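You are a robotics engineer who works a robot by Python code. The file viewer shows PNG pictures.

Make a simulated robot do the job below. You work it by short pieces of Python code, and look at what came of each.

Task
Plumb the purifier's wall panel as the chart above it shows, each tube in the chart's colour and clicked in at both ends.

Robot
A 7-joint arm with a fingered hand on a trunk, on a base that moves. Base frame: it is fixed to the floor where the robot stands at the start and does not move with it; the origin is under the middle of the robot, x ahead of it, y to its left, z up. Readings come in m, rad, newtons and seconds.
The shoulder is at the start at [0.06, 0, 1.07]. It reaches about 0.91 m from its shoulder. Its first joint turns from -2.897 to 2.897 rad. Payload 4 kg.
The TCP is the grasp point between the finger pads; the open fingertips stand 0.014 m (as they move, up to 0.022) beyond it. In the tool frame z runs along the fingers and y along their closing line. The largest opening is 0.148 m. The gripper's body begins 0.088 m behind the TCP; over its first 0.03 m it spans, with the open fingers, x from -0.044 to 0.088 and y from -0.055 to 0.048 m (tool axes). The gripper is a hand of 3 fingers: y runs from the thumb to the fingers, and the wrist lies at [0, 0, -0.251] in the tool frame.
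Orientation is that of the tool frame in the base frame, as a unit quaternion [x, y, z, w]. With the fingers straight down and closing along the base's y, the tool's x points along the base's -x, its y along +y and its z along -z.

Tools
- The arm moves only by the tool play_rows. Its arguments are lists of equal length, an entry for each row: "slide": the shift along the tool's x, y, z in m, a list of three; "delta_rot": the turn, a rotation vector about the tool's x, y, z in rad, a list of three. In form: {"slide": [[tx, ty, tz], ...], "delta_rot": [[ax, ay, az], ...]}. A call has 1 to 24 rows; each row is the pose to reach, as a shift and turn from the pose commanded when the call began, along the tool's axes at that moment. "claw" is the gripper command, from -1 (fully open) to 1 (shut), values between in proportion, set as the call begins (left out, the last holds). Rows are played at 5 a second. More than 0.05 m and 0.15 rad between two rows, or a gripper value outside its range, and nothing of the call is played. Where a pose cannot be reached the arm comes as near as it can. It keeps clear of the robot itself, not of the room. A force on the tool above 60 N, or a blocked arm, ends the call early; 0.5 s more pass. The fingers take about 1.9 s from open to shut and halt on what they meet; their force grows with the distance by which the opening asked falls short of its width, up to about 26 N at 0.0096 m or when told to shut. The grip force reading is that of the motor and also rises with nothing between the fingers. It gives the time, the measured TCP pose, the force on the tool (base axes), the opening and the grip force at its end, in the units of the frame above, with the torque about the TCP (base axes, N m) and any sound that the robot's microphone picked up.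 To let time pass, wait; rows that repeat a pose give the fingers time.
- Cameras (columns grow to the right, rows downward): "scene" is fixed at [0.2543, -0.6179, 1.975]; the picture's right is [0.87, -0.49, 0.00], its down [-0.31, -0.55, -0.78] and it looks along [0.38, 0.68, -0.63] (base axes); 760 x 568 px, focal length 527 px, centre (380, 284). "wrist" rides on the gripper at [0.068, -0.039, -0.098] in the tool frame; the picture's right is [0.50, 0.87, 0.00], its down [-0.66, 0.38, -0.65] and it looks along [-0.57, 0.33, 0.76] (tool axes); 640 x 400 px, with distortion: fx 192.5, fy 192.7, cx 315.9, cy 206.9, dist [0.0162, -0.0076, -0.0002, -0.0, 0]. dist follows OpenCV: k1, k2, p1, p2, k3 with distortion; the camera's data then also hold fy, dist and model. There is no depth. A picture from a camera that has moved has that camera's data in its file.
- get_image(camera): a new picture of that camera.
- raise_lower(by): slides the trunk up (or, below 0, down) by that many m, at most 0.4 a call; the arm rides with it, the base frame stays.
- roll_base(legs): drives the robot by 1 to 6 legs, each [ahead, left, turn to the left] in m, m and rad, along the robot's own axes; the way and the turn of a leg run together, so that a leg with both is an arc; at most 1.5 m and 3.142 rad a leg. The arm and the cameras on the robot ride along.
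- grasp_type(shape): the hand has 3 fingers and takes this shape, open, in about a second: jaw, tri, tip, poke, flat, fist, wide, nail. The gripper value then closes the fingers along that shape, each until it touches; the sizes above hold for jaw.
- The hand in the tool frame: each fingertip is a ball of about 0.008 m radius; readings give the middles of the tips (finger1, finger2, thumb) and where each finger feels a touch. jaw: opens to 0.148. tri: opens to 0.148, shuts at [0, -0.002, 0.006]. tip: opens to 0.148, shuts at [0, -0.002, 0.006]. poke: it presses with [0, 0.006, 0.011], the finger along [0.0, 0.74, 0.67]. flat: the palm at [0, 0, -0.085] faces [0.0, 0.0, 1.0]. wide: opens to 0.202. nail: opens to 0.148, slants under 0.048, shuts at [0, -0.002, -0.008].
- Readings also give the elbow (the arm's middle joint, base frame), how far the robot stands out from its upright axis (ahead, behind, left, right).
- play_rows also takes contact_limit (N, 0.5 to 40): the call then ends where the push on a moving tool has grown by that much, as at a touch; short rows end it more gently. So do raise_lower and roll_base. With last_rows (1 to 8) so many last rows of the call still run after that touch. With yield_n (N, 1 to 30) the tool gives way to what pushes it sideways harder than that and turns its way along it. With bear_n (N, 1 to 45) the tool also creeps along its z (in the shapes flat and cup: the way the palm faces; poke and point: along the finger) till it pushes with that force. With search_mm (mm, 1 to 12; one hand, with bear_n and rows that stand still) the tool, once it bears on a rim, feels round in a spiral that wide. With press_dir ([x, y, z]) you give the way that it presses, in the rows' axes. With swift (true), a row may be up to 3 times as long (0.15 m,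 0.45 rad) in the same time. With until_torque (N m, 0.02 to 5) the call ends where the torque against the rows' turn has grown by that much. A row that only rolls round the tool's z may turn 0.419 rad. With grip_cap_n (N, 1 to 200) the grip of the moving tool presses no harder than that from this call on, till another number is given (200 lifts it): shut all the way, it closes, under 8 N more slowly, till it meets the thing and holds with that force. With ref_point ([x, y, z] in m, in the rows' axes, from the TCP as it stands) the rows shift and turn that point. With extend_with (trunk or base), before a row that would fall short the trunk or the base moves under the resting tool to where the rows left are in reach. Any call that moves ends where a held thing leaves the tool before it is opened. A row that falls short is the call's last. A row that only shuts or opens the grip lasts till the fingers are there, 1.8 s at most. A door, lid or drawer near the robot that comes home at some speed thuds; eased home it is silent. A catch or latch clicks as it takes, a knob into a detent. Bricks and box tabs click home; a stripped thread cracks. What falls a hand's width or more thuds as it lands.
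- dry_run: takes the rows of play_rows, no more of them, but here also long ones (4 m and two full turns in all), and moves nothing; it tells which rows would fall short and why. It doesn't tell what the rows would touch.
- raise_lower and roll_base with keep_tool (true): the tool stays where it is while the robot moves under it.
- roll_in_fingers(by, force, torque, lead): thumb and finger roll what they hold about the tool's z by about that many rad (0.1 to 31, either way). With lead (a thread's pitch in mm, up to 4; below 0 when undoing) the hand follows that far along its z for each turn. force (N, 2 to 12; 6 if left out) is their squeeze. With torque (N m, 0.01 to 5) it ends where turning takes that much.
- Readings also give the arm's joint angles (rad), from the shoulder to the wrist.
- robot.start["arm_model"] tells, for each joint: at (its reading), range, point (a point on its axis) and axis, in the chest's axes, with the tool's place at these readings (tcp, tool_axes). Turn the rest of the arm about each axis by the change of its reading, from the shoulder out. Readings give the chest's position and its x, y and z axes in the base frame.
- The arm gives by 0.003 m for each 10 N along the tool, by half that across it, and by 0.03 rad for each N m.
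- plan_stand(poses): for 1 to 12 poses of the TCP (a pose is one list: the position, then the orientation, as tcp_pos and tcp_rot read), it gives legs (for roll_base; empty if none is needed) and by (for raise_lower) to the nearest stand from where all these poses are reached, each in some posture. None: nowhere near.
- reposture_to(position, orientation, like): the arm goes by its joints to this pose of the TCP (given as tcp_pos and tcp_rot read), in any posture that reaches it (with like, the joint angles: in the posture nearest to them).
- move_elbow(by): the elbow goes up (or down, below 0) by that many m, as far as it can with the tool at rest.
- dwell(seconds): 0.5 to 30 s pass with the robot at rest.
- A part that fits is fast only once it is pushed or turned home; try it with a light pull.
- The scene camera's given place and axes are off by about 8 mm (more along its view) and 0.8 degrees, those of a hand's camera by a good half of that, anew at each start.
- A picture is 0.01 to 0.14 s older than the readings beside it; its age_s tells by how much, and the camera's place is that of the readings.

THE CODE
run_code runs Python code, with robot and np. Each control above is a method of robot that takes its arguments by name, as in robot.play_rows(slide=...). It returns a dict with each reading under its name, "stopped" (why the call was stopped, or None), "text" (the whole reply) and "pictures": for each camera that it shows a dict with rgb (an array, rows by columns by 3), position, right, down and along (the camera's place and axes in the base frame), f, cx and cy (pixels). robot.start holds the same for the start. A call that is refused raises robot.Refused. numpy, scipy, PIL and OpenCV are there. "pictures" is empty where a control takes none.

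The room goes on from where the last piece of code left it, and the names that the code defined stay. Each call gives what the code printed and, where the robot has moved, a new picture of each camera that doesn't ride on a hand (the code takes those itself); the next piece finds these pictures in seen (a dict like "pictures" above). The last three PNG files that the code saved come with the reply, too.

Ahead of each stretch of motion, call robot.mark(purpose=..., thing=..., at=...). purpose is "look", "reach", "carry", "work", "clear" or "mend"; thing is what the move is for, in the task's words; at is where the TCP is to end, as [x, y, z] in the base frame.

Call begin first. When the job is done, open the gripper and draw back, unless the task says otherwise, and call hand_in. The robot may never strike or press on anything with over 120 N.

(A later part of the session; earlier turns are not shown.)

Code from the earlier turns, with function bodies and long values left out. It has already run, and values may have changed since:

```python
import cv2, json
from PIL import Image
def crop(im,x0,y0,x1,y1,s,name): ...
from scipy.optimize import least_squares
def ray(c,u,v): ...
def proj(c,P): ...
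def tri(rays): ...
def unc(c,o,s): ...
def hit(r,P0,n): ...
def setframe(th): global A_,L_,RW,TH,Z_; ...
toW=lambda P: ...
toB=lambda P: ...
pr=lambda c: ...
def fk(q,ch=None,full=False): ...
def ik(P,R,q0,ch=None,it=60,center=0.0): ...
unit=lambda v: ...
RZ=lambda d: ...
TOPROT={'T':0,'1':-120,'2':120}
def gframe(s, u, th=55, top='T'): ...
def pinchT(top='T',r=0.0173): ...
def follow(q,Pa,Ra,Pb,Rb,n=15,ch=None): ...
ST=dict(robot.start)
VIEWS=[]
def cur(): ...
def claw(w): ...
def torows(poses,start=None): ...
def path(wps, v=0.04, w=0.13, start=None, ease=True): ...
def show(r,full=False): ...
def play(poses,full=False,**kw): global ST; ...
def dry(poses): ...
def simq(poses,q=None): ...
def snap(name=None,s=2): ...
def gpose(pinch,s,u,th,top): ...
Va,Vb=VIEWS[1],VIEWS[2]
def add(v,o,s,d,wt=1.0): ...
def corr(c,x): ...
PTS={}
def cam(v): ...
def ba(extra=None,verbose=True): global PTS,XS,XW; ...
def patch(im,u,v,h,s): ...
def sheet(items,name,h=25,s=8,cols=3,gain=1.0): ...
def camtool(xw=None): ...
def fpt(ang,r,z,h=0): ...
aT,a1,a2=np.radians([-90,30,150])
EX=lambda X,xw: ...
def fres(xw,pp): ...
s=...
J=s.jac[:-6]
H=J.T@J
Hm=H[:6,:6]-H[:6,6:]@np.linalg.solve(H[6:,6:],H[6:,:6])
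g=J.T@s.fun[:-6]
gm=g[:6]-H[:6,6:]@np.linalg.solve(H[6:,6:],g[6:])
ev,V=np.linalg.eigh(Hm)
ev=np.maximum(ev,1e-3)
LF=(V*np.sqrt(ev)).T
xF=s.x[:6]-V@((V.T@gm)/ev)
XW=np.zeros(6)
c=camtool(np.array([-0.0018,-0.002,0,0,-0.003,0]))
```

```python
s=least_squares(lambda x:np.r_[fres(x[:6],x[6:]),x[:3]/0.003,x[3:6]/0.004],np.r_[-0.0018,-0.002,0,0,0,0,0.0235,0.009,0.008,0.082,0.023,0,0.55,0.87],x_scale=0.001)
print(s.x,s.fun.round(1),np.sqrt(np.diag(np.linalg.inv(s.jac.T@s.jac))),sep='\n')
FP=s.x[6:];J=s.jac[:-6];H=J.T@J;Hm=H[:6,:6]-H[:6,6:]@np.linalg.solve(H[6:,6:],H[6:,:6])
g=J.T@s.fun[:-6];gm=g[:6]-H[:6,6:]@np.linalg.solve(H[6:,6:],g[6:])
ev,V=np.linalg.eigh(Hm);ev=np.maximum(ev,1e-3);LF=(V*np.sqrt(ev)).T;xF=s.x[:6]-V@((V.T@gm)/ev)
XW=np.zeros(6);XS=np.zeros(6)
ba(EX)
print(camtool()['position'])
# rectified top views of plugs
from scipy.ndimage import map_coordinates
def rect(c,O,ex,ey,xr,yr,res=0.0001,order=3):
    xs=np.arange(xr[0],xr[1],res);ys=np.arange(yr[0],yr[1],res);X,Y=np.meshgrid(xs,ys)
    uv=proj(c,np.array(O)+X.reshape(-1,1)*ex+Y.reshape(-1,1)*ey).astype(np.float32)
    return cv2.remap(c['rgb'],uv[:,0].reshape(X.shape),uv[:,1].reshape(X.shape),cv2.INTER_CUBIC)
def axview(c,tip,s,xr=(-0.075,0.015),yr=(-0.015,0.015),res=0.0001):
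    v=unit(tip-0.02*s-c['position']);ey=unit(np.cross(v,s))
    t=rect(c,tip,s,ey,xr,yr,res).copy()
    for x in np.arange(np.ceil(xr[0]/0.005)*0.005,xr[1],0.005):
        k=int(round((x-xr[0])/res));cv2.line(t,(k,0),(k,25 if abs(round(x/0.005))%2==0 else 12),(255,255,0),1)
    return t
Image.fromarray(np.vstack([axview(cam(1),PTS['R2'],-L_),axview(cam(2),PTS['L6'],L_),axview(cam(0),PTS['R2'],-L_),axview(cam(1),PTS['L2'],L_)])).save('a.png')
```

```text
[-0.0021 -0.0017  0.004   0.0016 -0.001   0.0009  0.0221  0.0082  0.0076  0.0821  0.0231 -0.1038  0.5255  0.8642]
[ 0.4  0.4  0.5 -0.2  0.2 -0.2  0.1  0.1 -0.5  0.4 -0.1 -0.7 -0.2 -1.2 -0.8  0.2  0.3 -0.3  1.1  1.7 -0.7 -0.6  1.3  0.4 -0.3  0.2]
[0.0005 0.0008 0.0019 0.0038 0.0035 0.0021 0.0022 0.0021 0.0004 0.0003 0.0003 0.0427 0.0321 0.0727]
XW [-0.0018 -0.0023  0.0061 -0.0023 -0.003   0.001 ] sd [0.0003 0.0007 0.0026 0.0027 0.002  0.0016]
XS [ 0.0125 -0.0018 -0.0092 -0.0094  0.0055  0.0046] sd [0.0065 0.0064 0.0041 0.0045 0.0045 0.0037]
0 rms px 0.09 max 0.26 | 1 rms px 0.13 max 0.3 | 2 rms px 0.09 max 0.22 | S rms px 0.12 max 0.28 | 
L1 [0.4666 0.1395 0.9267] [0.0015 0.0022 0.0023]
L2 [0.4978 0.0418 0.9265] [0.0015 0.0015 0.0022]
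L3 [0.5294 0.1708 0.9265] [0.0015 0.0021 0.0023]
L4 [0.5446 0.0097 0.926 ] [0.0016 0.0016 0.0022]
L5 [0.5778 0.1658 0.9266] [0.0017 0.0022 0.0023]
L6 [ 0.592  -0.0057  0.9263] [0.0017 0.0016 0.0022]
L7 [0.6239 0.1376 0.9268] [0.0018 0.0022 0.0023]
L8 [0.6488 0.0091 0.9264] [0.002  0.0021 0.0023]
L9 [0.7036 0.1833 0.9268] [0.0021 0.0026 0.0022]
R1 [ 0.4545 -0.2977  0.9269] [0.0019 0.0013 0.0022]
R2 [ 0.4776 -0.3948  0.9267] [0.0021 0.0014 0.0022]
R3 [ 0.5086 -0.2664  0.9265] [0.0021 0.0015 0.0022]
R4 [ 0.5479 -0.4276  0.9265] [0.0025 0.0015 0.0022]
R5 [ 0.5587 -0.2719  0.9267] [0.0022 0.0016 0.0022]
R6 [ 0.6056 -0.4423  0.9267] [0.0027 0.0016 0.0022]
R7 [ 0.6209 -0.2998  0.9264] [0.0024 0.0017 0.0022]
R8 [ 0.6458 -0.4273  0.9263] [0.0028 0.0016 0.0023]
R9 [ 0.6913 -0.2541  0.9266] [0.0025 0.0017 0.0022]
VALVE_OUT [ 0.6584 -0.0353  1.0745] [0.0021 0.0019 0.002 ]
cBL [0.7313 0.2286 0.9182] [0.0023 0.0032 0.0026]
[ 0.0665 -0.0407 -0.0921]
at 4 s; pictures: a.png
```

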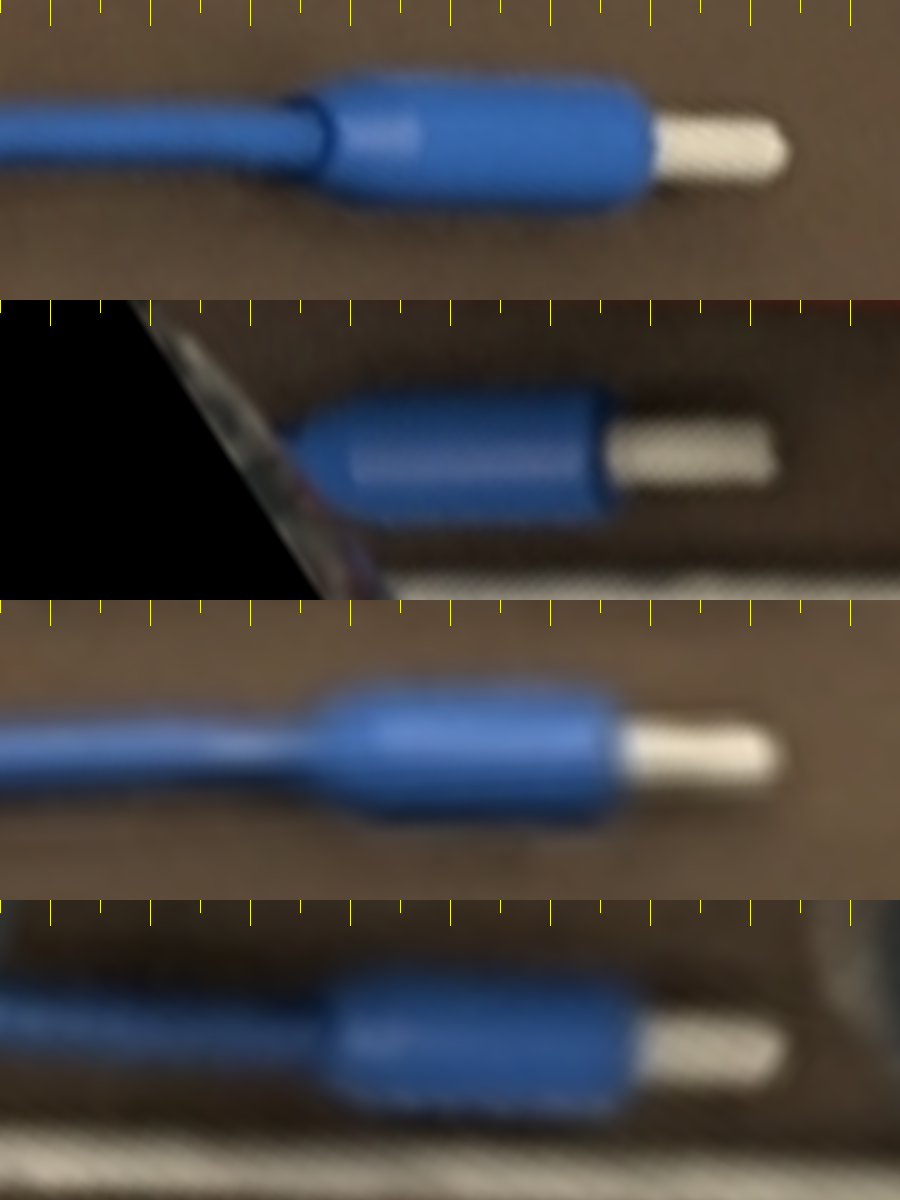

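```python
def topview(c,z=0.9267,ar=(0.40,0.76),lr=(-0.50,0.27),res=0.0005,grid=0.05):
    t=rect(c,toB([0,0,z]),-L_,-A_,(-lr[1],-lr[0]),(-ar[1],-ar[0]),res).copy()
    for l in np.arange(np.ceil(lr[0]/grid)*grid,lr[1],grid):
        k=int(round((lr[1]-l)/res));cv2.line(t,(k,0),(k,10),(255,255,0),1);cv2.putText(t,'%.2f'%l,(k-18,24),0,0.45,(255,255,0),1)
    for a in np.arange(np.ceil(ar[0]/grid)*grid,ar[1],grid):
        k=int(round((ar[1]-a)/res));cv2.line(t,(0,k),(10,k),(255,255,0),1);cv2.putText(t,'%.2f'%a,(12,k+4),0,0.45,(255,255,0),1)
    return t
Image.fromarray(topview(cam('S'))).save('a.png')
# plug model: x measured from the stem's tip, backwards negative
PARTS=[[(0,0.0022),(-0.001,0.0032),(-0.016,0.0032)],[(-0.016,0.0065),(-0.041,0.0065),(-0.048,0.0042)]]
def perp(s):
    e1=unit(np.cross(s,[0.3,0.2,0.93]));return e1,np.cross(s,e1)
def hulls(c,tip,s):
    e1,e2=perp(s);an=np.linspace(0,2*np.pi,28,endpoint=False);ring=np.outer(np.cos(an),e1)+np.outer(np.sin(an),e2);out=[]
    for part in PARTS:
        X=np.vstack([tip+x*s+r*ring for x,r in part]);uv=proj(c,X).astype(np.float32)
        idx=cv2.convexHull(uv,returnPoints=False).ravel();out.append((X[idx],uv[idx]))
    return out
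def outline(c,tip,s,step=1.0):
    H=hulls(c,tip,s);Xs=[];Ns=[]
    for i,(X,uv) in enumerate(H):
        cen=uv.mean(0);oth=H[1-i][1]
        for j in range(len(uv)):
            k=(j+1)%len(uv);d=uv[k]-uv[j];ln=np.linalg.norm(d)
            if ln<1e-6:continue
            n=np.array([d[1],-d[0]])/ln;n*=np.sign(n@(uv[j]-cen));m=max(1,int(round(ln/step)))
            if ln<0.6*step and j%2:continue
            for t in(np.arange(m)+.5)/m:
                q=uv[j]+t*d;Xq=X[j]+t*(X[k]-X[j])
                if cv2.pointPolygonTest(oth,(float(q[0]),float(q[1])),True)<-0.7 and (Xq-tip)@s>-0.0475:Xs.append(Xq);Ns.append(n)
    return np.array(Xs),np.array(Ns)
def fitplug(cams,x0,pose,prior=None,masks=None,rng=(3,2,1.5,1.2,1.2),thr=6):
    x=np.array(x0,float)
    for R_ in rng:
        tip,s=pose(x);data=[]
        for ci,c in enumerate(cams):
            X,N=outline(c,tip,s,1.0 if 'dist' in c else 0.6);uv=proj(c,X);ts=np.arange(-R_,R_+.01,0.1)
            g=cv2.GaussianBlur(c['rgb'].astype(np.float32),(0,0),0.5)
            sm=lambda o:cv2.remap(g,(uv[:,:1]+N[:,:1]*(ts+o)).astype(np.float32),(uv[:,1:]+N[:,1:]*(ts+o)).astype(np.float32),cv2.INTER_CUBIC)
            G=np.linalg.norm(sm(.5)-sm(-.5),axis=2);k=G.argmax(1);ok=(k>0)&(k<len(ts)-1)&(G.max(1)>thr)
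            if masks and masks[ci] is not None:ok&=masks[ci](X,uv)
            ax=(X-tip)@s;data.append((c,ax[ok],(X-tip-np.outer(ax,s))[ok],N[ok],(uv+N*ts[k][:,None])[ok],np.minimum(G.max(1),40)[ok]/40))
        def res(y):
            t2,s2=pose(y);o=[((proj(c,t2+np.outer(ax,s2)+rad)-tg)*N).sum(1)*np.sqrt(wt)/0.4 for c,ax,rad,N,tg,wt in data]
            if prior:o.append(prior(y))
            return np.concatenate(o)
        sol=least_squares(res,x,loss='soft_l1',x_scale='jac');x=sol.x
    print('fit n',[len(d[1]) for d in data],'rms',round(0.4*np.sqrt((sol.fun**2).mean()),2),'sd',np.sqrt(np.diag(np.linalg.pinv(sol.jac.T@sol.jac))))
    return x
def overlay(cams,tip,s,name,h=None,gain=1.2,extra=()):
    it=[]
    for c in cams:
        X,_=outline(c,tip,s,0.7);uv=proj(c,X);m=uv.mean(0)
        if len(extra):uv=np.vstack([uv,proj(c,np.array(extra))])
        it.append((c['rgb'],m[0],m[1],uv))
    sheet(it,name,h=h or 40,s=6 if not h else int(240/h),cols=min(3,len(it)),gain=gain)
ZT=0.9267
def shelfpose(x): return toB([x[0],x[1],ZT]),toB([np.cos(x[2]),np.sin(x[2]),0])
SHELF={}
for n in PTS:
    if n[0] in'LR' and n[1:].isdigit():
        sg=1 if n[0]=='L' else -1;w_=toW(PTS[n])
        x=fitplug([cam('S')],[w_[0],w_[1]+sg*0.003,sg*np.pi/2],shelfpose,rng=(2,1.5,1,1,1));SHELF[n]=x;print(n,x[:2],np.degrees(x[2]).round(1))
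overlay([cam('S'),cam(1)],*shelfpose(SHELF['L1']),'b.png',h=20)
```

```text
fit n [60] rms 0.24 sd [0.0003 0.0005 0.0124]
L1 [0.4674 0.1439] 88.7
fit n [57] rms 0.33 sd [0.0004 0.0005 0.0147]
L2 [0.4985 0.0456] 87.7
fit n [59] rms 0.23 sd [0.0004 0.0005 0.0132]
L3 [0.5307 0.1752] 85.9
fit n [64] rms 0.19 sd [0.0003 0.0005 0.0122]
L4 [0.5443 0.0132] 89.8
fit n [54] rms 0.33 sd [0.0004 0.0006 0.0163]
L5 [0.5778 0.1706] 89.8
fit n [50] rms 0.38 sd [0.0004 0.0005 0.0168]
L6 [ 0.5914 -0.0027] 96.6
fit n [57] rms 0.2 sd [0.0004 0.0006 0.0141]
L7 [0.6244 0.1426] 89.2
fit n [49] rms 0.34 sd [0.0004 0.0005 0.019 ]
L8 [0.6492 0.0126] 94.8
fit n [52] rms 0.18 sd [0.0004 0.0006 0.0158]
L9 [0.704  0.1881] 88.5
fit n [79] rms 0.23 sd [0.0002 0.0003 0.009 ]
R1 [ 0.4547 -0.3   ] -91.1
fit n [64] rms 0.45 sd [0.0003 0.0003 0.0131]
R2 [ 0.4771 -0.3973] -92.6
fit n [76] rms 0.24 sd [0.0003 0.0003 0.0099]
R3 [ 0.5079 -0.2683] -93.0
fit n [84] rms 0.21 sd [0.0002 0.0003 0.0095]
R4 [ 0.548  -0.4304] -89.0
fit n [61] rms 0.4 sd [0.0003 0.0004 0.0127]
R5 [ 0.5603 -0.2739] -78.4
fit n [64] rms 0.5 sd [0.0003 0.0004 0.014 ]
R6 [ 0.6055 -0.4448] -91.7
fit n [73] rms 0.22 sd [0.0003 0.0004 0.0111]
R7 [ 0.6207 -0.3023] -90.0
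fit n [59] rms 0.45 sd [0.0003 0.0004 0.0154]
R8 [ 0.6451 -0.4301] -96.9
fit n [68] rms 0.21 sd [0.0003 0.0004 0.012 ]
R9 [ 0.6911 -0.2565] -91.4
at 4 s; pictures: a.png, b.png
```

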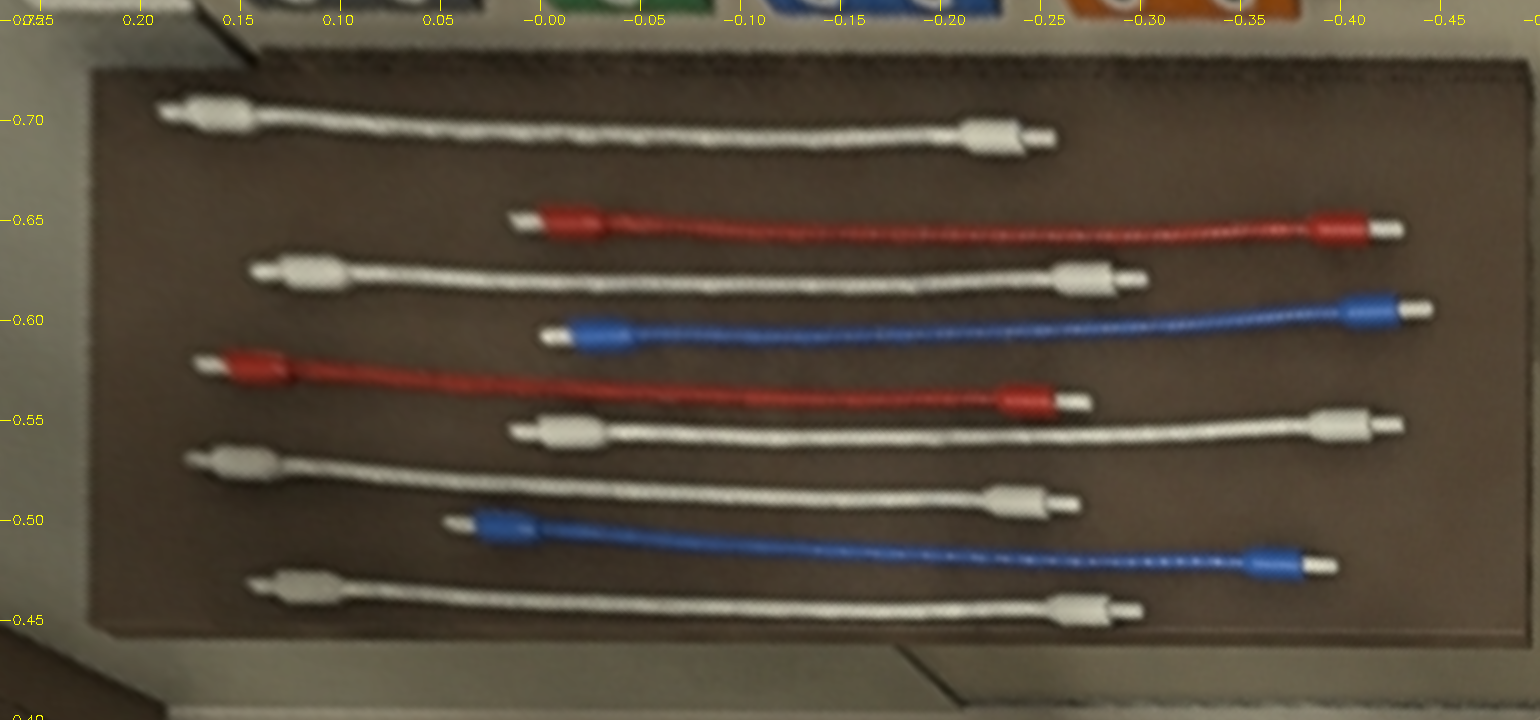

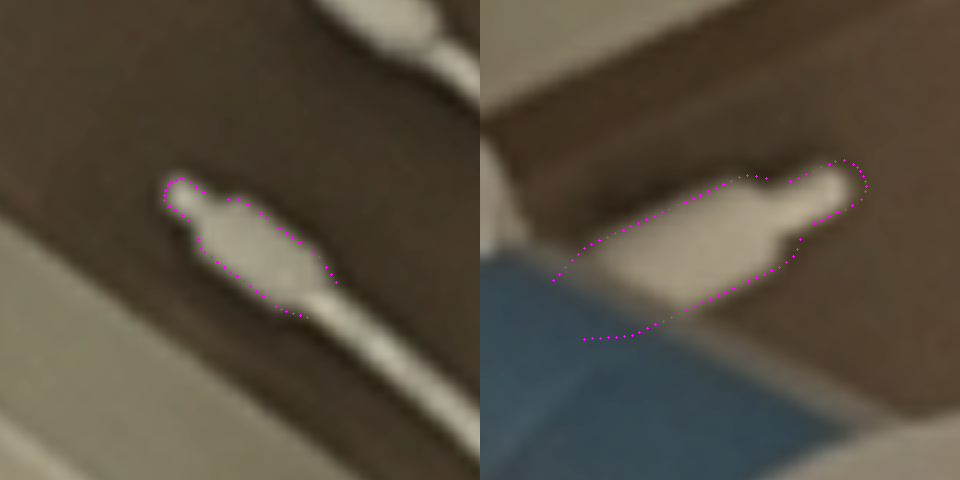

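```python
def pinchT(top='T',r=0.0167): return RZ(TOPROT[top]).T@np.array([0,r/2,0.006])
tip,s=shelfpose([0.467,0.1425,np.radians(88)])
G=gpose(tip-0.040*s+Z_*0.0015,s,Z_,50,'1')
robot.mark(purpose='reach',thing='white tube',at=G[0].tolist())
r=play(path([(G[0]+Z_*0.011,G[1])],v=0.022),claw=claw(0.026))
snap('a.png');c=cam(len(VIEWS)-1);print(ST['fingertips'])
overlay([c],tip,s,'b.png',h=60,gain=1.6)
```

```text
t 5.1 stopped None | W [0.4654 0.1053 0.9494] F(W) [-0.3 -0.3  0.1] M [0.02 0.   0.03] w 0.0261 gf 0.0 q [-0.209, 0.483, 0.047, 2.03, 1.021, 1.073, -1.368]
    joints allow a turn about the tool's z of : [4.538, -1.745]
[[0.0179, 0.0106, 0.0068], [-0.018, 0.0102, 0.0061], [-0.0004, -0.021, 0.0063]]
at 5 s; pictures: scene, a.png, b.png
```

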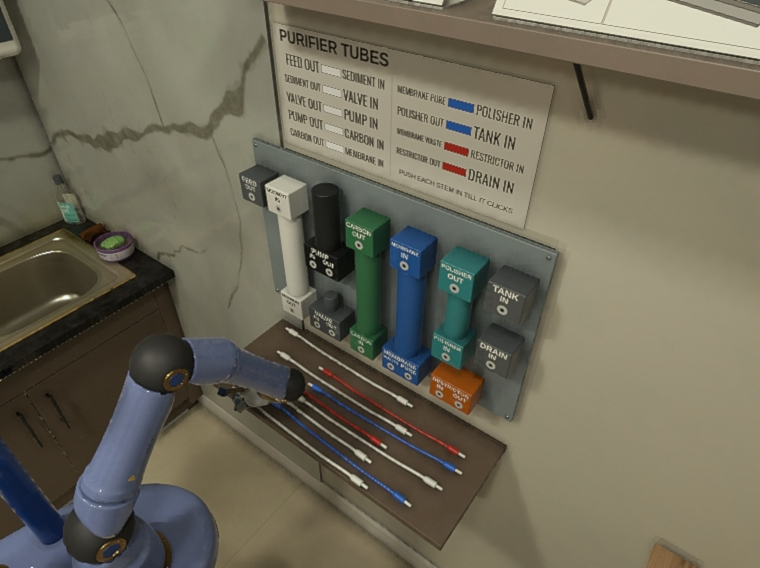

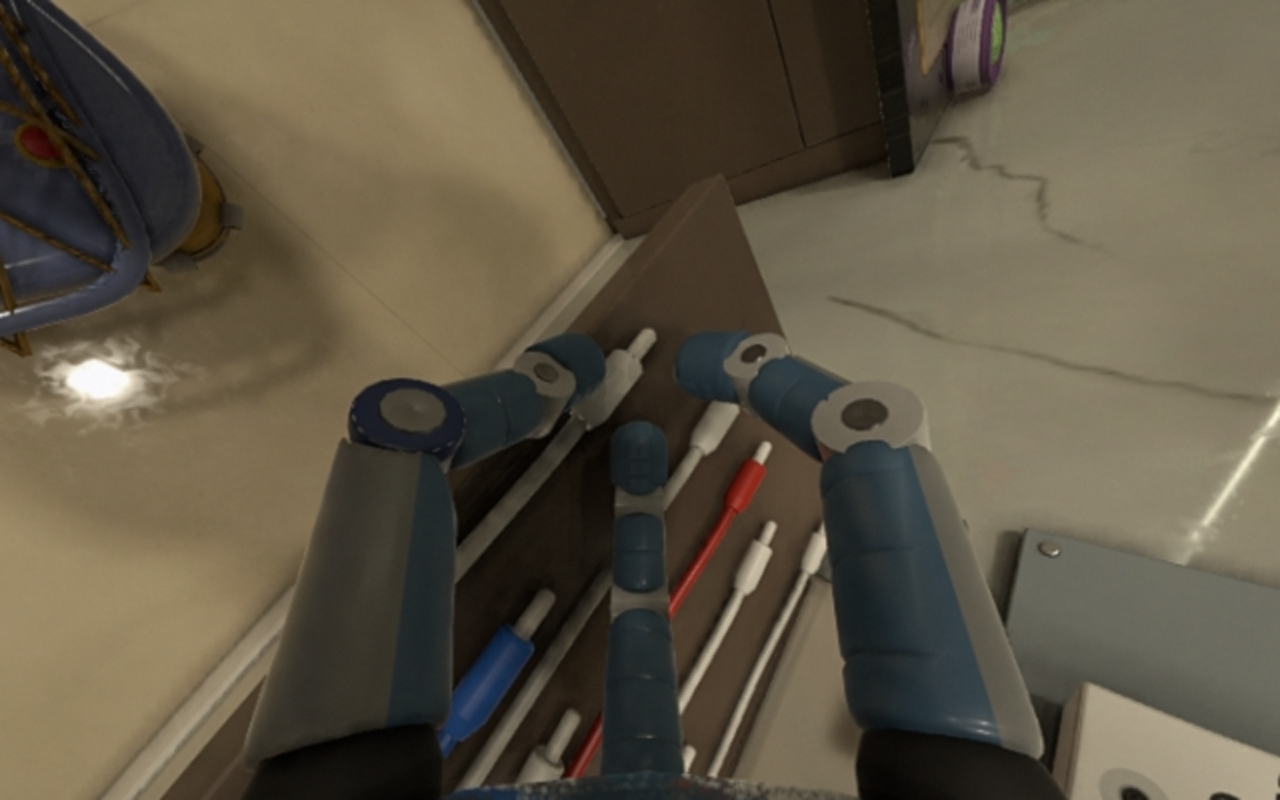

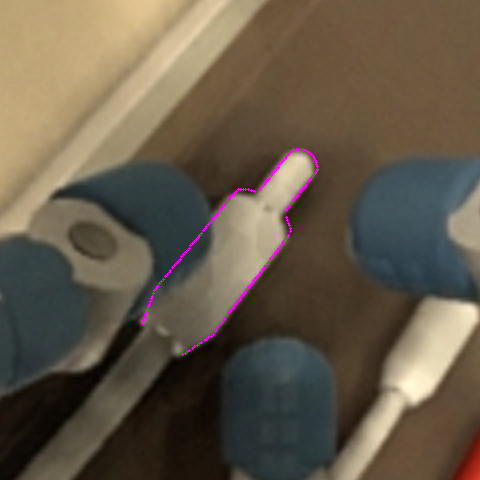

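```python
P,R=cur()
r=play([(G[0]+Z_*d,G[1]) for d in(0.007,0.004,0.002,0.0,-0.0015,-0.003,-0.0045)],contact_limit=2.5,full=True)
snap();c=cam(len(VIEWS)-1);P,R=cur();print(toW(P+np.array(ST['fingertips'])@R.T))
overlay([c],tip,s,'b.png',h=60,gain=1.6)
```

```text
t 6.6 stopped stopped in row 5: the force on the tool changed by as much as was asked; the commanded pose now lies on the row's line, as far along as the tool got | W [0.4658 0.1031 0.9405] F(W) [-0.3  0.3  1.3] M [-0.   -0.05  0.01] w 0.0262 gf 0.0 q [-0.202, 0.508, 0.049, 2.032, 1.028, 1.059, -1.393]
time: 6.6
tcp_pos: [0.387, 0.2789, 0.9405]
tcp_rot: [0.3, 0.854, 0.323, -0.275]
force: [-0.4, 0.1, 1.3]
moment: [0.02, -0.05, 0.01]
grip_width: 0.0262
grasp_force: 0.0
shape: jaw
fingertips: [[0.0179, 0.0106, 0.0068], [-0.0174, 0.0111, 0.0059], [-0.0004, -0.021, 0.0063]]
touch: [-, [-0.0245, 0.0102, 0.0109], [-0.0057, -0.0222, 0.0111]]
joint angles: [-0.202, 0.508, 0.049, 2.032, 1.028, 1.059, -1.393]
elbow: [0.2526, 0.0414, 1.3455]
joints allow a turn about the tool's z of: [4.538, -3.491]
trunk travel left (down, up): [-0.504, 0.086]
robot x, y, heading: [0.004, 0.0004, -0.0]
stands out: [0.518, 0.285, 0.339, 0.261]
chest position: [0.0011, 0.0004, 1.068]
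chest axes: [[1.0, 0.0, 0.0], [0.0, 1.0, 0.0], [0.0, 0.0, 1.0]]
stopped in row 5: the force on the tool changed by as much as was asked; the commanded pose now lies on the row's line, as far along as the tool got
[[0.4666 0.1216 0.9521]
 [0.484  0.1009 0.9295]
 [0.4477 0.1016 0.9281]]
at 7 s; pictures: scene, b.png
```

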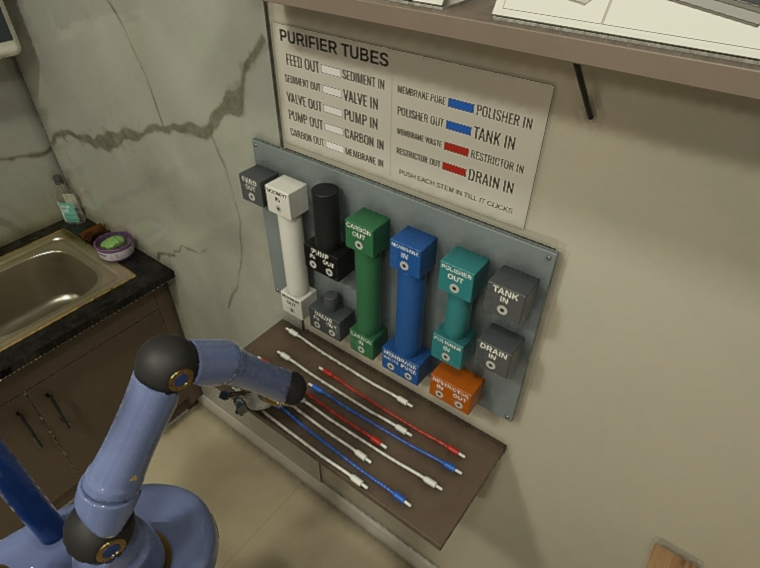

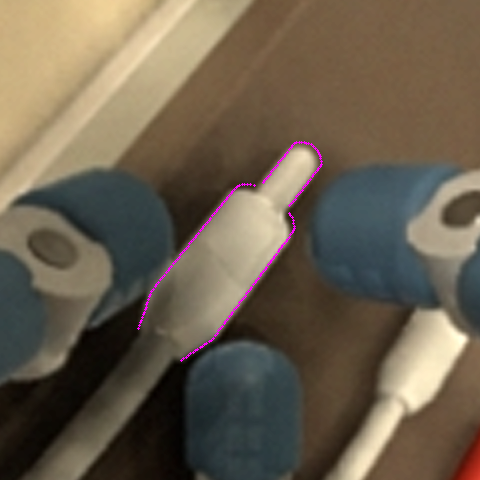

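```python
P,R=cur()
r=play([(P-Z_*d,R) for d in(0.0005,0.001,0.0013,0.0013,0.0013)],claw=1.0,full=True)
snap();c=cam(len(VIEWS)-1);P,R=cur();print(toW(P+np.array(ST['fingertips'])@R.T))
overlay([c],tip,s,'b.png',h=60,gain=1.6)
```

```text
t 8.1 stopped None | W [0.4636 0.1009 0.9415] F(W) [-4.7  0.3 13.9] M [-0.08  0.15 -0.02] w 0.0112 gf 26.0 q [-0.201, 0.506, 0.049, 2.033, 1.028, 1.065, -1.393]
time: 8.1
tcp_pos: [0.3859, 0.276, 0.9415]
tcp_rot: [0.3, 0.854, 0.324, -0.277]
force: [-4.4, -1.6, 13.9]
mean force: [-1.85, -1.12, 2.77]
moment: [-0.13, 0.11, -0.02]
grip_width: 0.0112
grasp_force: 26.0
shape: jaw
fingertips: [[0.0025, -0.0045, 0.0017], [-0.0027, 0.0042, 0.0042], [-0.0003, -0.0143, 0.0041]]
joint angles: [-0.201, 0.506, 0.049, 2.033, 1.028, 1.065, -1.393]
elbow: [0.2526, 0.0414, 1.3455]
joints allow a turn about the tool's z of: [4.538, -3.491]
trunk travel left (down, up): [-0.504, 0.086]
robot x, y, heading: [0.004, 0.0004, -0.0]
stands out: [0.517, 0.285, 0.338, 0.261]
chest position: [-0.0002, -0.0002, 1.0691]
chest axes: [[1.0, 0.0001, 0.0006], [-0.0001, 1.0, 0.0004], [-0.0006, -0.0004, 1.0]]
[[0.4585 0.1023 0.9403]
 [0.4687 0.1038 0.9386]
 [0.4513 0.0997 0.9332]]
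at 8 s; pictures: scene, b.png
```

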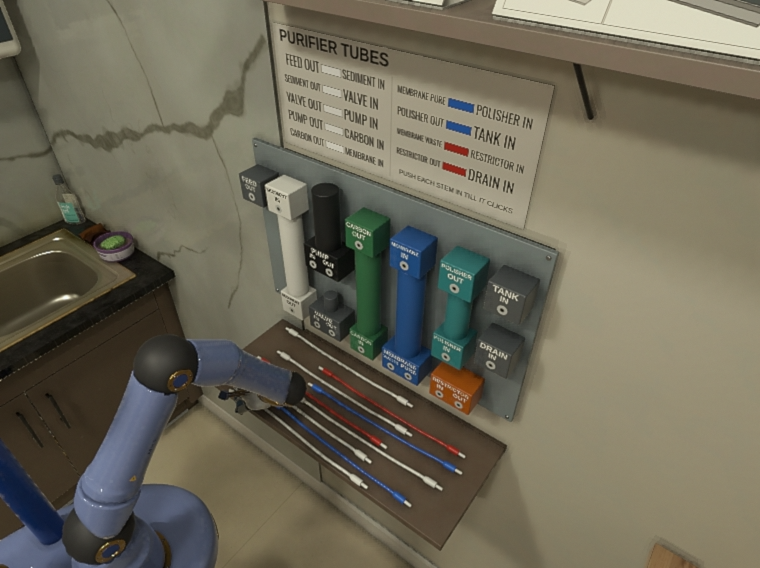

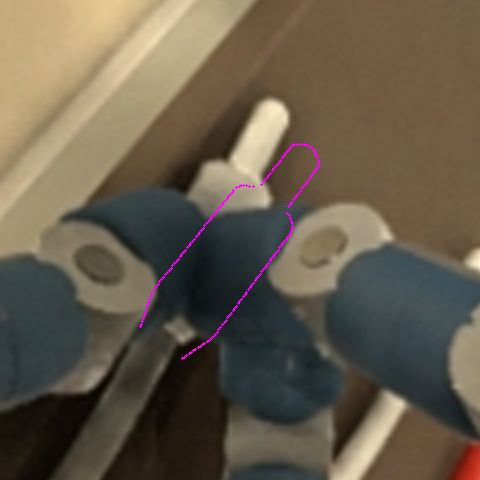

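```python
snap();c=cam(len(VIEWS)-1)
crop(np.clip(c['rgb']*1.5,0,255).astype(np.uint8),170,130,470,330,4,'a.png')
print(r.keys())
Image.fromarray(topview(dict(cam('S'),rgb=seen['scene']['rgb']))).save('b.png')
```

```text
dict_keys(['stopped', 'text', 'time', 'tcp_pos', 'tcp_rot', 'force', 'mean force', 'moment', 'grip_width', 'grasp_force', 'shape', 'fingertips', 'joint angles', 'elbow', "joints allow a turn about the tool's z of", 'trunk travel left (down, up)', 'robot x, y, heading', 'stands out', 'chest position', 'chest axes', 'pictures'])
at 8 s; pictures: a.png, b.png
```

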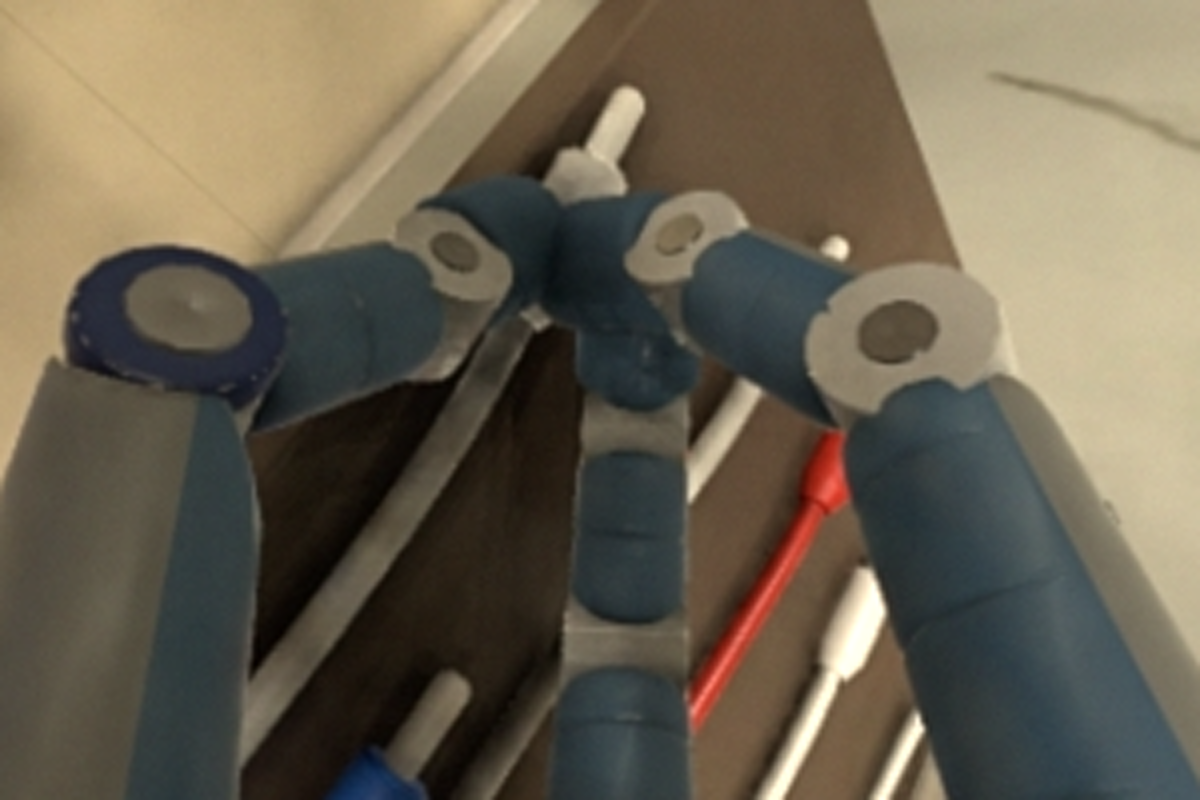

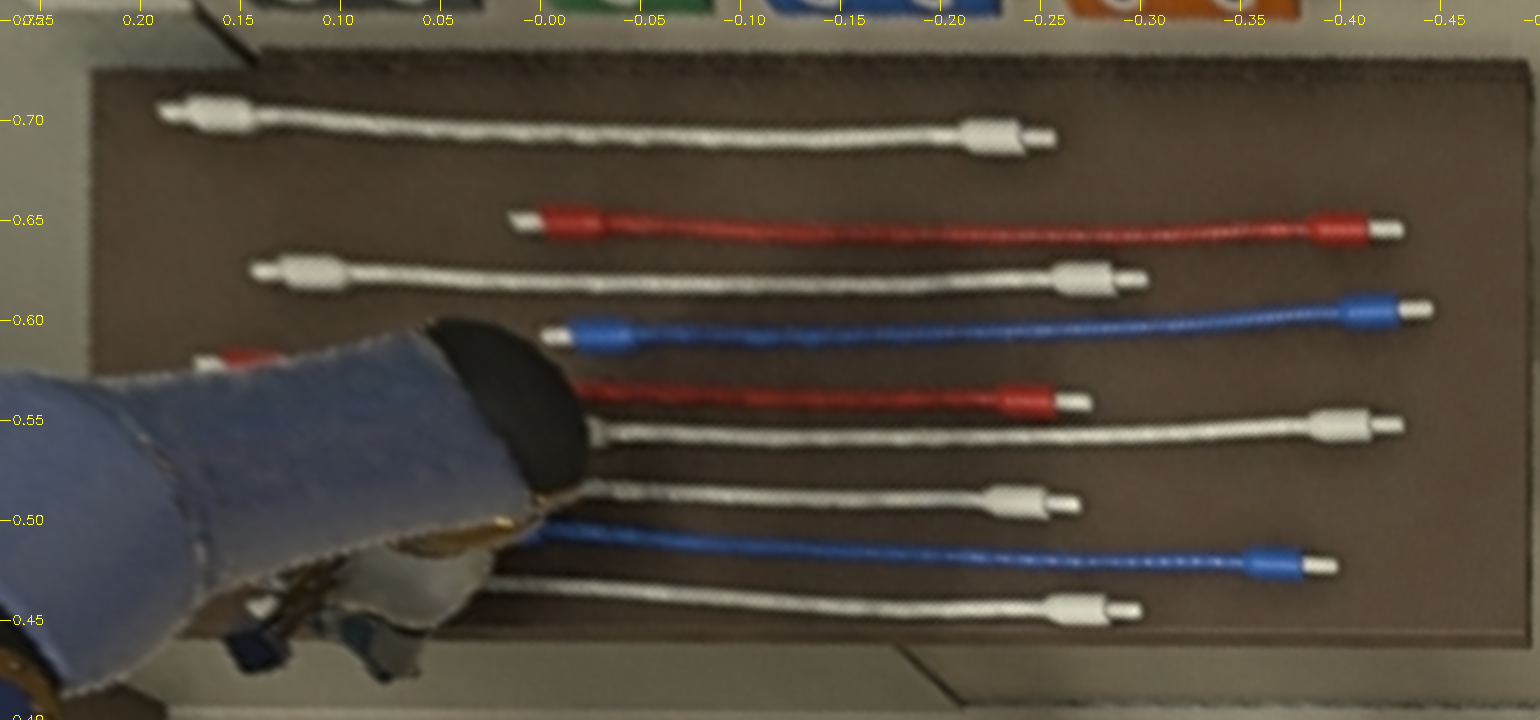

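```python
robot.mark(purpose='mend',thing='white tube',at=G[0].tolist())
P,R=cur()
r=play([(P+Z_*d,R) for d in(0.0005,0.001,0.0015,0.002)],claw=claw(0.027),full=True)
snap();c=cam(len(VIEWS)-1);P,R=cur();print(toW(P+np.array(ST['fingertips'])@R.T))
overlay([c],tip,s,'b.png',h=60,gain=1.6)
```

```text
t 10.9 stopped None | W [0.4665 0.1035 0.9404] F(W) [ 0.5  0.1 -0.3] M [ 0.01 -0.01 -0.01] w 0.0268 gf 0.1 q [-0.204, 0.506, 0.049, 2.026, 1.019, 1.065, -1.377]
time: 10.9
tcp_pos: [0.3875, 0.2796, 0.9404]
tcp_rot: [0.301, 0.855, 0.319, -0.276]
force: [0.4, 0.3, -0.3]
moment: [0.01, -0.01, -0.01]
grip_width: 0.0268
grasp_force: 0.1
shape: jaw
fingertips: [[0.0084, 0.0049, 0.0008], [-0.0086, 0.0049, 0.0007], [0.0003, -0.0172, 0.0033]]
touch: [-, [-0.0083, 0.0, 0.0083], [-0.0054, -0.0132, 0.0058]]
joint angles: [-0.204, 0.506, 0.049, 2.026, 1.019, 1.065, -1.377]
elbow: [0.2526, 0.0414, 1.3455]
joints allow a turn about the tool's z of: [4.538, -3.491]
trunk travel left (down, up): [-0.504, 0.086]
robot x, y, heading: [0.004, 0.0004, -0.0]
stands out: [0.519, 0.285, 0.339, 0.261]
chest position: [0.0006, -0.0003, 1.0704]
chest axes: [[1.0, 0.0, -0.0001], [0.0, 1.0, -0.0001], [0.0001, 0.0001, 1.0]]
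[[0.4668 0.1104 0.9473]
 [0.4749 0.1005 0.9361]
 [0.4513 0.1012 0.9319]]
at 11 s; pictures: scene, b.png
```

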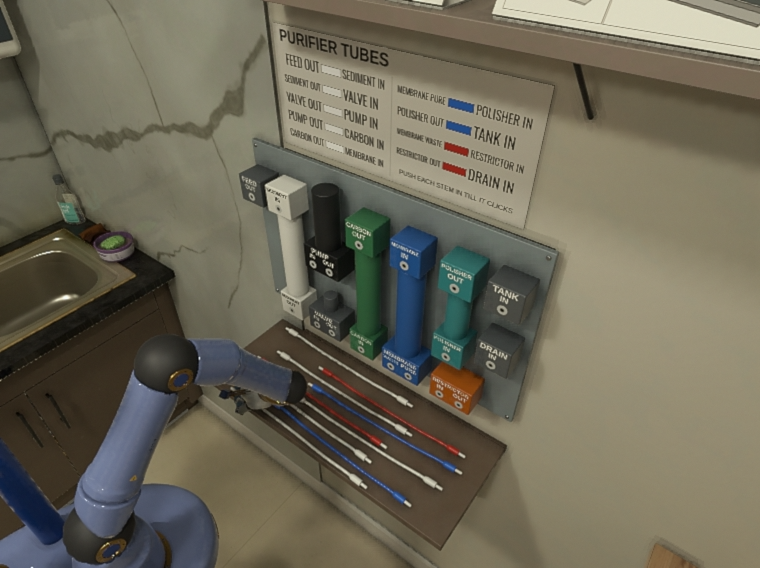

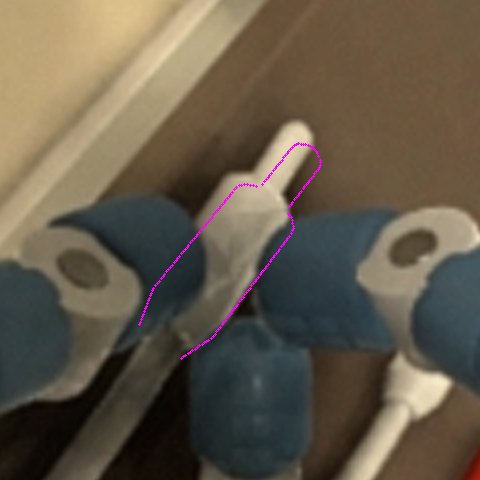

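```python
snap();c=cam(len(VIEWS)-1)
crop(np.clip(c['rgb']*1.5,0,255).astype(np.uint8),170,130,470,330,4,'a.png')
print(np.abs(VIEWS[-1]['rgb'].astype(float)-VIEWS[-2]['rgb'])[160:240,250:390].mean())
crop(np.clip(VIEWS[4]['rgb']*1.5,0,255).astype(np.uint8),170,130,470,330,4,'b.png')
```

```text
13.093809523809524
at 11 s; pictures: a.png, b.png
```

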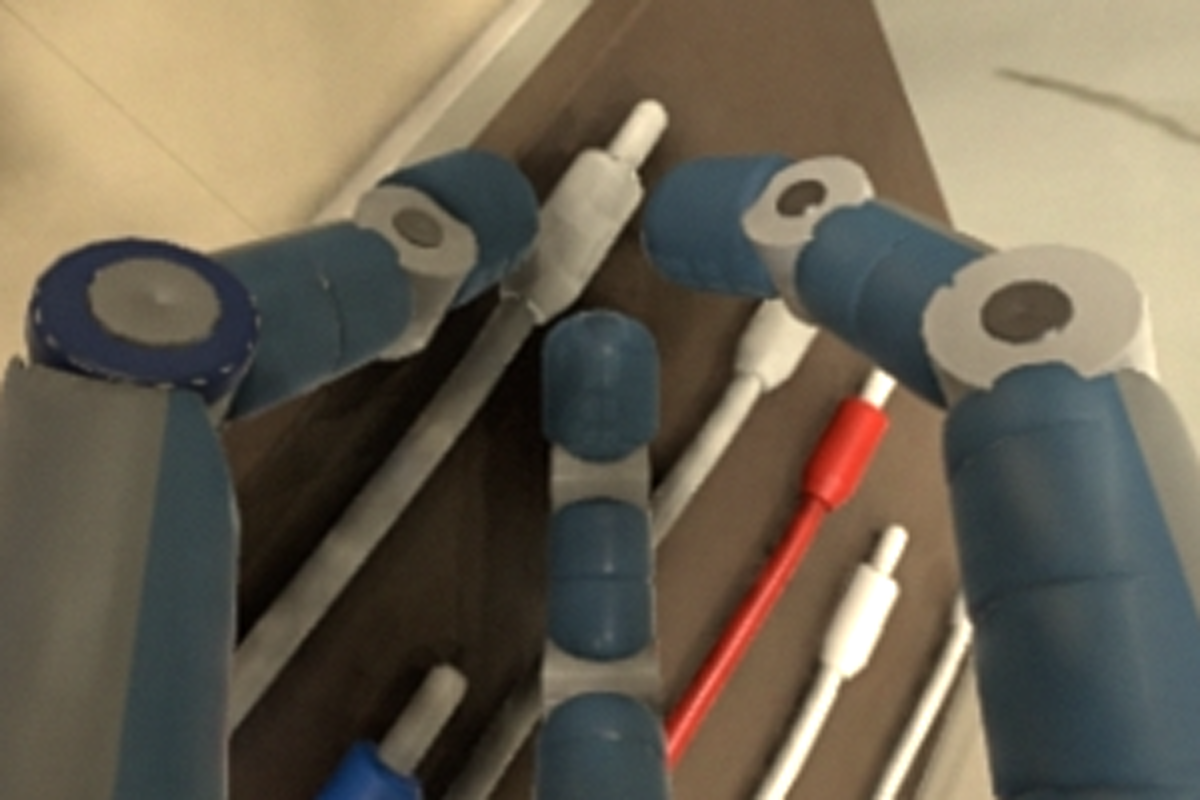

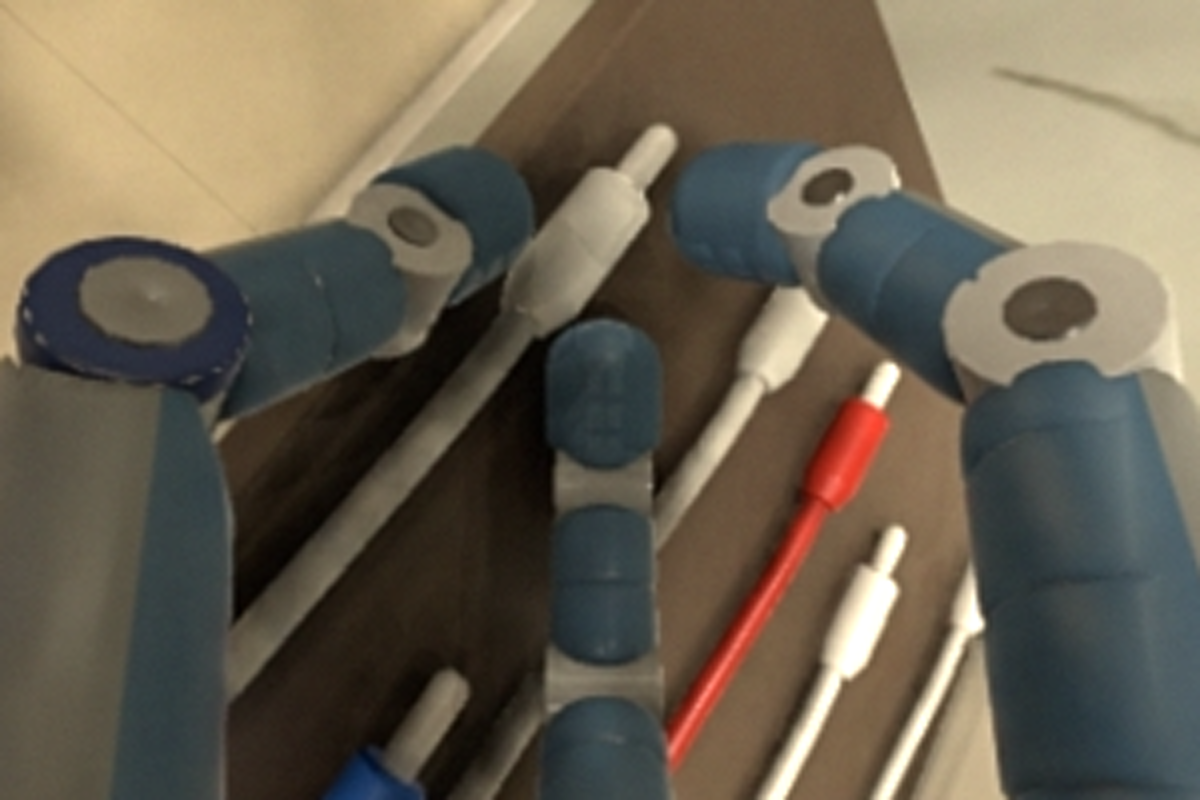

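```python
def seg_mask(c,P,R,tips,rad=0.0092):
    # True where a plug point is not hidden by or next to a fingertip link
    segs=[]
    for t,sl in zip(tips,(0.95,0.95,0.6)):
        e=unit([t[0],t[1],0]);j=t+0.0235*(np.sin(sl)*e-np.cos(sl)*Z_);k=e*0.053+np.array([0,0,-0.043])
        segs+=[P+R@(t+(j-t)*f) for f in np.linspace(0,1,7)]+[P+R@(j+(k-j)*f) for f in np.linspace(0.1,1,8)]
    S=np.array(segs)-c['position']
    def m(X,uv):
        D=X-c['position'];n=np.linalg.norm(D,axis=1);D=D/n[:,None];al=D@S.T
        ds=np.sqrt(np.maximum((S**2).sum(1)[None]-al**2,0))
        return ~((ds<rad)&(al<n[:,None]+0.001)).any(1)
    return m
c=cam(len(VIEWS)-1);P,R=cur()
x=fitplug([c],[0.464,0.1425,np.radians(92)],shelfpose,masks=[seg_mask(c,P,R,VIEWS[4]['tips'])],rng=(4,3,2,1.5,1.2))
print(x[:2],np.degrees(x[2]));tip,s=shelfpose(x);print(toW(tip-0.04*s),toW(P+R@pinchT('1')))
overlay([c],tip,s,'b.png',h=60,gain=1.6)
```

```text
fit n [123] rms 0.37 sd [0.0001 0.0001 0.0033]
[0.4643 0.1432] 93.00981380702139
[0.4664 0.1033 0.9267] [0.4664 0.1027 0.9301]
at 11 s; pictures: b.png
```

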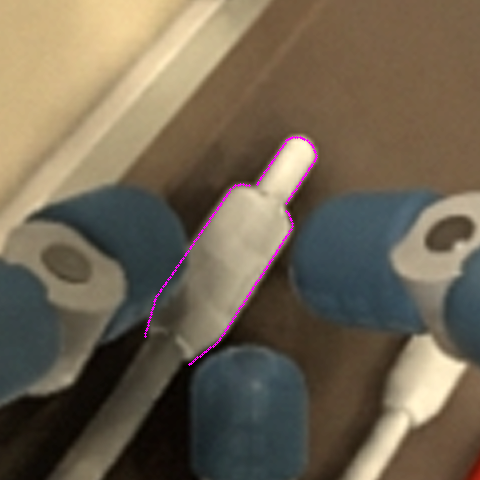

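```python
P,R=cur()
r=play([(P-Z_*d,R) for d in(0.001,0.002,0.0025,0.0025,0.0025,0.0025)],claw=claw(0.012),grip_cap_n=6,full=True)
snap();c=cam(len(VIEWS)-1);P,R=cur();print(toW(P+np.array(ST['fingertips'])@R.T))
overlay([c],tip,s,'b.png',h=60,gain=1.6)
```

```text
t 12.6 stopped None | W [0.4642 0.1021 0.9372] F(W) [-5.2  1.   0.8] M [0.03 0.11 0.03] w 0.0194 gf 5.9 q [-0.204, 0.511, 0.049, 2.028, 1.019, 1.065, -1.381]
time: 12.6
tcp_pos: [0.3859, 0.2774, 0.9372]
tcp_rot: [0.302, 0.854, 0.319, -0.279]
force: [-5.2, -1.1, 0.8]
mean force: [-4.39, -1.0, 0.33]
moment: [-0.02, 0.11, 0.03]
grip_width: 0.0194
grasp_force: 5.9
shape: jaw
fingertips: [[0.0064, 0.005, 0.0018], [-0.0094, 0.0057, 0.0037], [-0.0004, -0.0176, 0.0063]]
touch: [-, [-0.0071, 0.0009, 0.0045], [-0.0045, -0.0176, 0.0128]]
joint angles: [-0.204, 0.511, 0.049, 2.028, 1.019, 1.065, -1.381]
elbow: [0.2501, 0.04, 1.3466]
joints allow a turn about the tool's z of: [4.538, -3.491]
trunk travel left (down, up): [-0.504, 0.086]
robot x, y, heading: [0.004, 0.0004, -0.0]
stands out: [0.518, 0.285, 0.339, 0.261]
chest position: [0.0001, -0.0004, 1.0704]
chest axes: [[1.0, 0.0001, 0.0004], [-0.0001, 1.0, 0.0], [-0.0004, 0.0, 1.0]]
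[[0.4656 0.1086 0.9422]
 [0.4737 0.1012 0.9307]
 [0.449  0.1016 0.9263]]
at 13 s; pictures: scene, b.png
```

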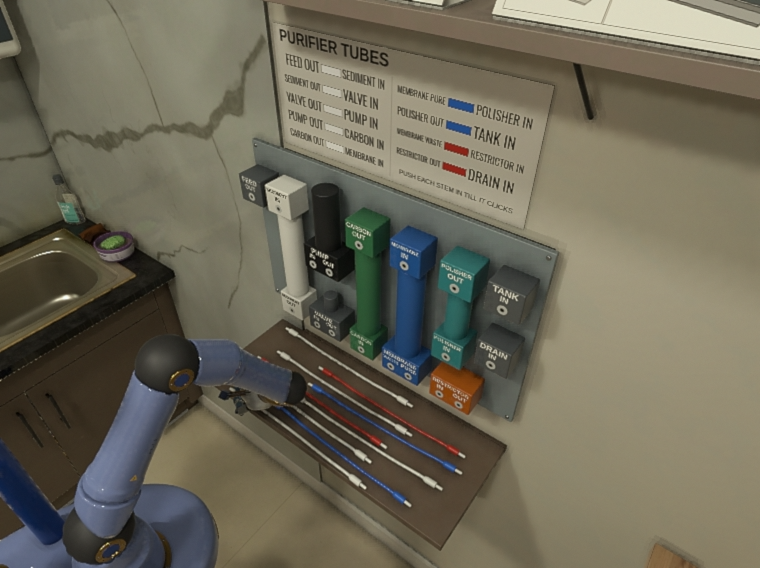

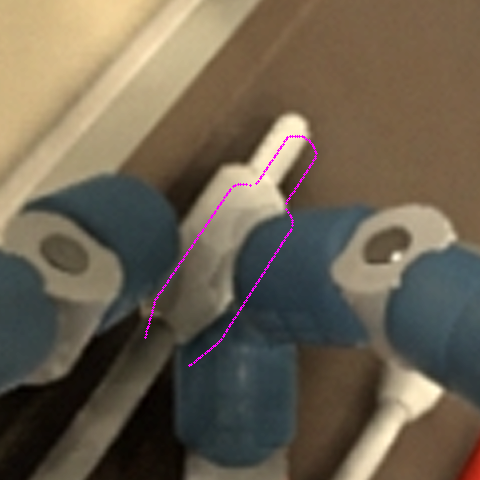

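```python
P,R=cur()
robot.mark(purpose='carry',thing='white tube',at=(P+Z_*0.02+A_*0.008).tolist())
r=play([(P+Z_*d+A_*e,R) for d,e in((0.003,0),(0.007,0.002),(0.012,0.005),(0.017,0.007),(0.02,0.008))],full=True)
snap();c=cam(len(VIEWS)-1);P,R=cur();print(toW(P+np.array(ST['fingertips'])@R.T))
crop(np.clip(c['rgb']*1.5,0,255).astype(np.uint8),170,130,470,330,4,'a.png')
```

```text
t 14.0 stopped None | W [0.4751 0.1009 0.9585] F(W) [-0.1 -0.1  0. ] M [-0.03  0.    0.01] w 0.0182 gf 3.2 q [-0.209, 0.483, 0.047, 1.99, 0.997, 1.094, -1.321]
time: 14.0
tcp_pos: [0.3964, 0.2806, 0.9585]
tcp_rot: [0.301, 0.855, 0.32, -0.277]
force: [-0.1, -0.1, 0.0]
moment: [-0.03, -0.01, 0.01]
grip_width: 0.0182
grasp_force: 3.2
shape: jaw
fingertips: [[0.0111, 0.0061, 0.0043], [-0.0106, 0.0066, 0.0044], [-0.0004, -0.0171, 0.0048]]
touch: [-, [-0.0079, 0.0013, 0.0036], [-0.0032, -0.0111, 0.0062]]
joint angles: [-0.209, 0.483, 0.047, 1.99, 0.997, 1.094, -1.321]
elbow: [0.2436, 0.0427, 1.351]
joints allow a turn about the tool's z of: [4.363, -1.745]
trunk travel left (down, up): [-0.504, 0.086]
robot x, y, heading: [0.004, 0.0004, -0.0]
stands out: [0.525, 0.285, 0.339, 0.261]
chest position: [0.0007, -0.0003, 1.0704]
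chest axes: [[1.0, 0.0, -0.0002], [0.0, 1.0, -0.0001], [0.0002, 0.0001, 1.0]]
[[0.4752 0.1123 0.9654]
 [0.486  0.1001 0.9511]
 [0.4604 0.0994 0.9487]]
at 14 s; pictures: scene, a.png
```

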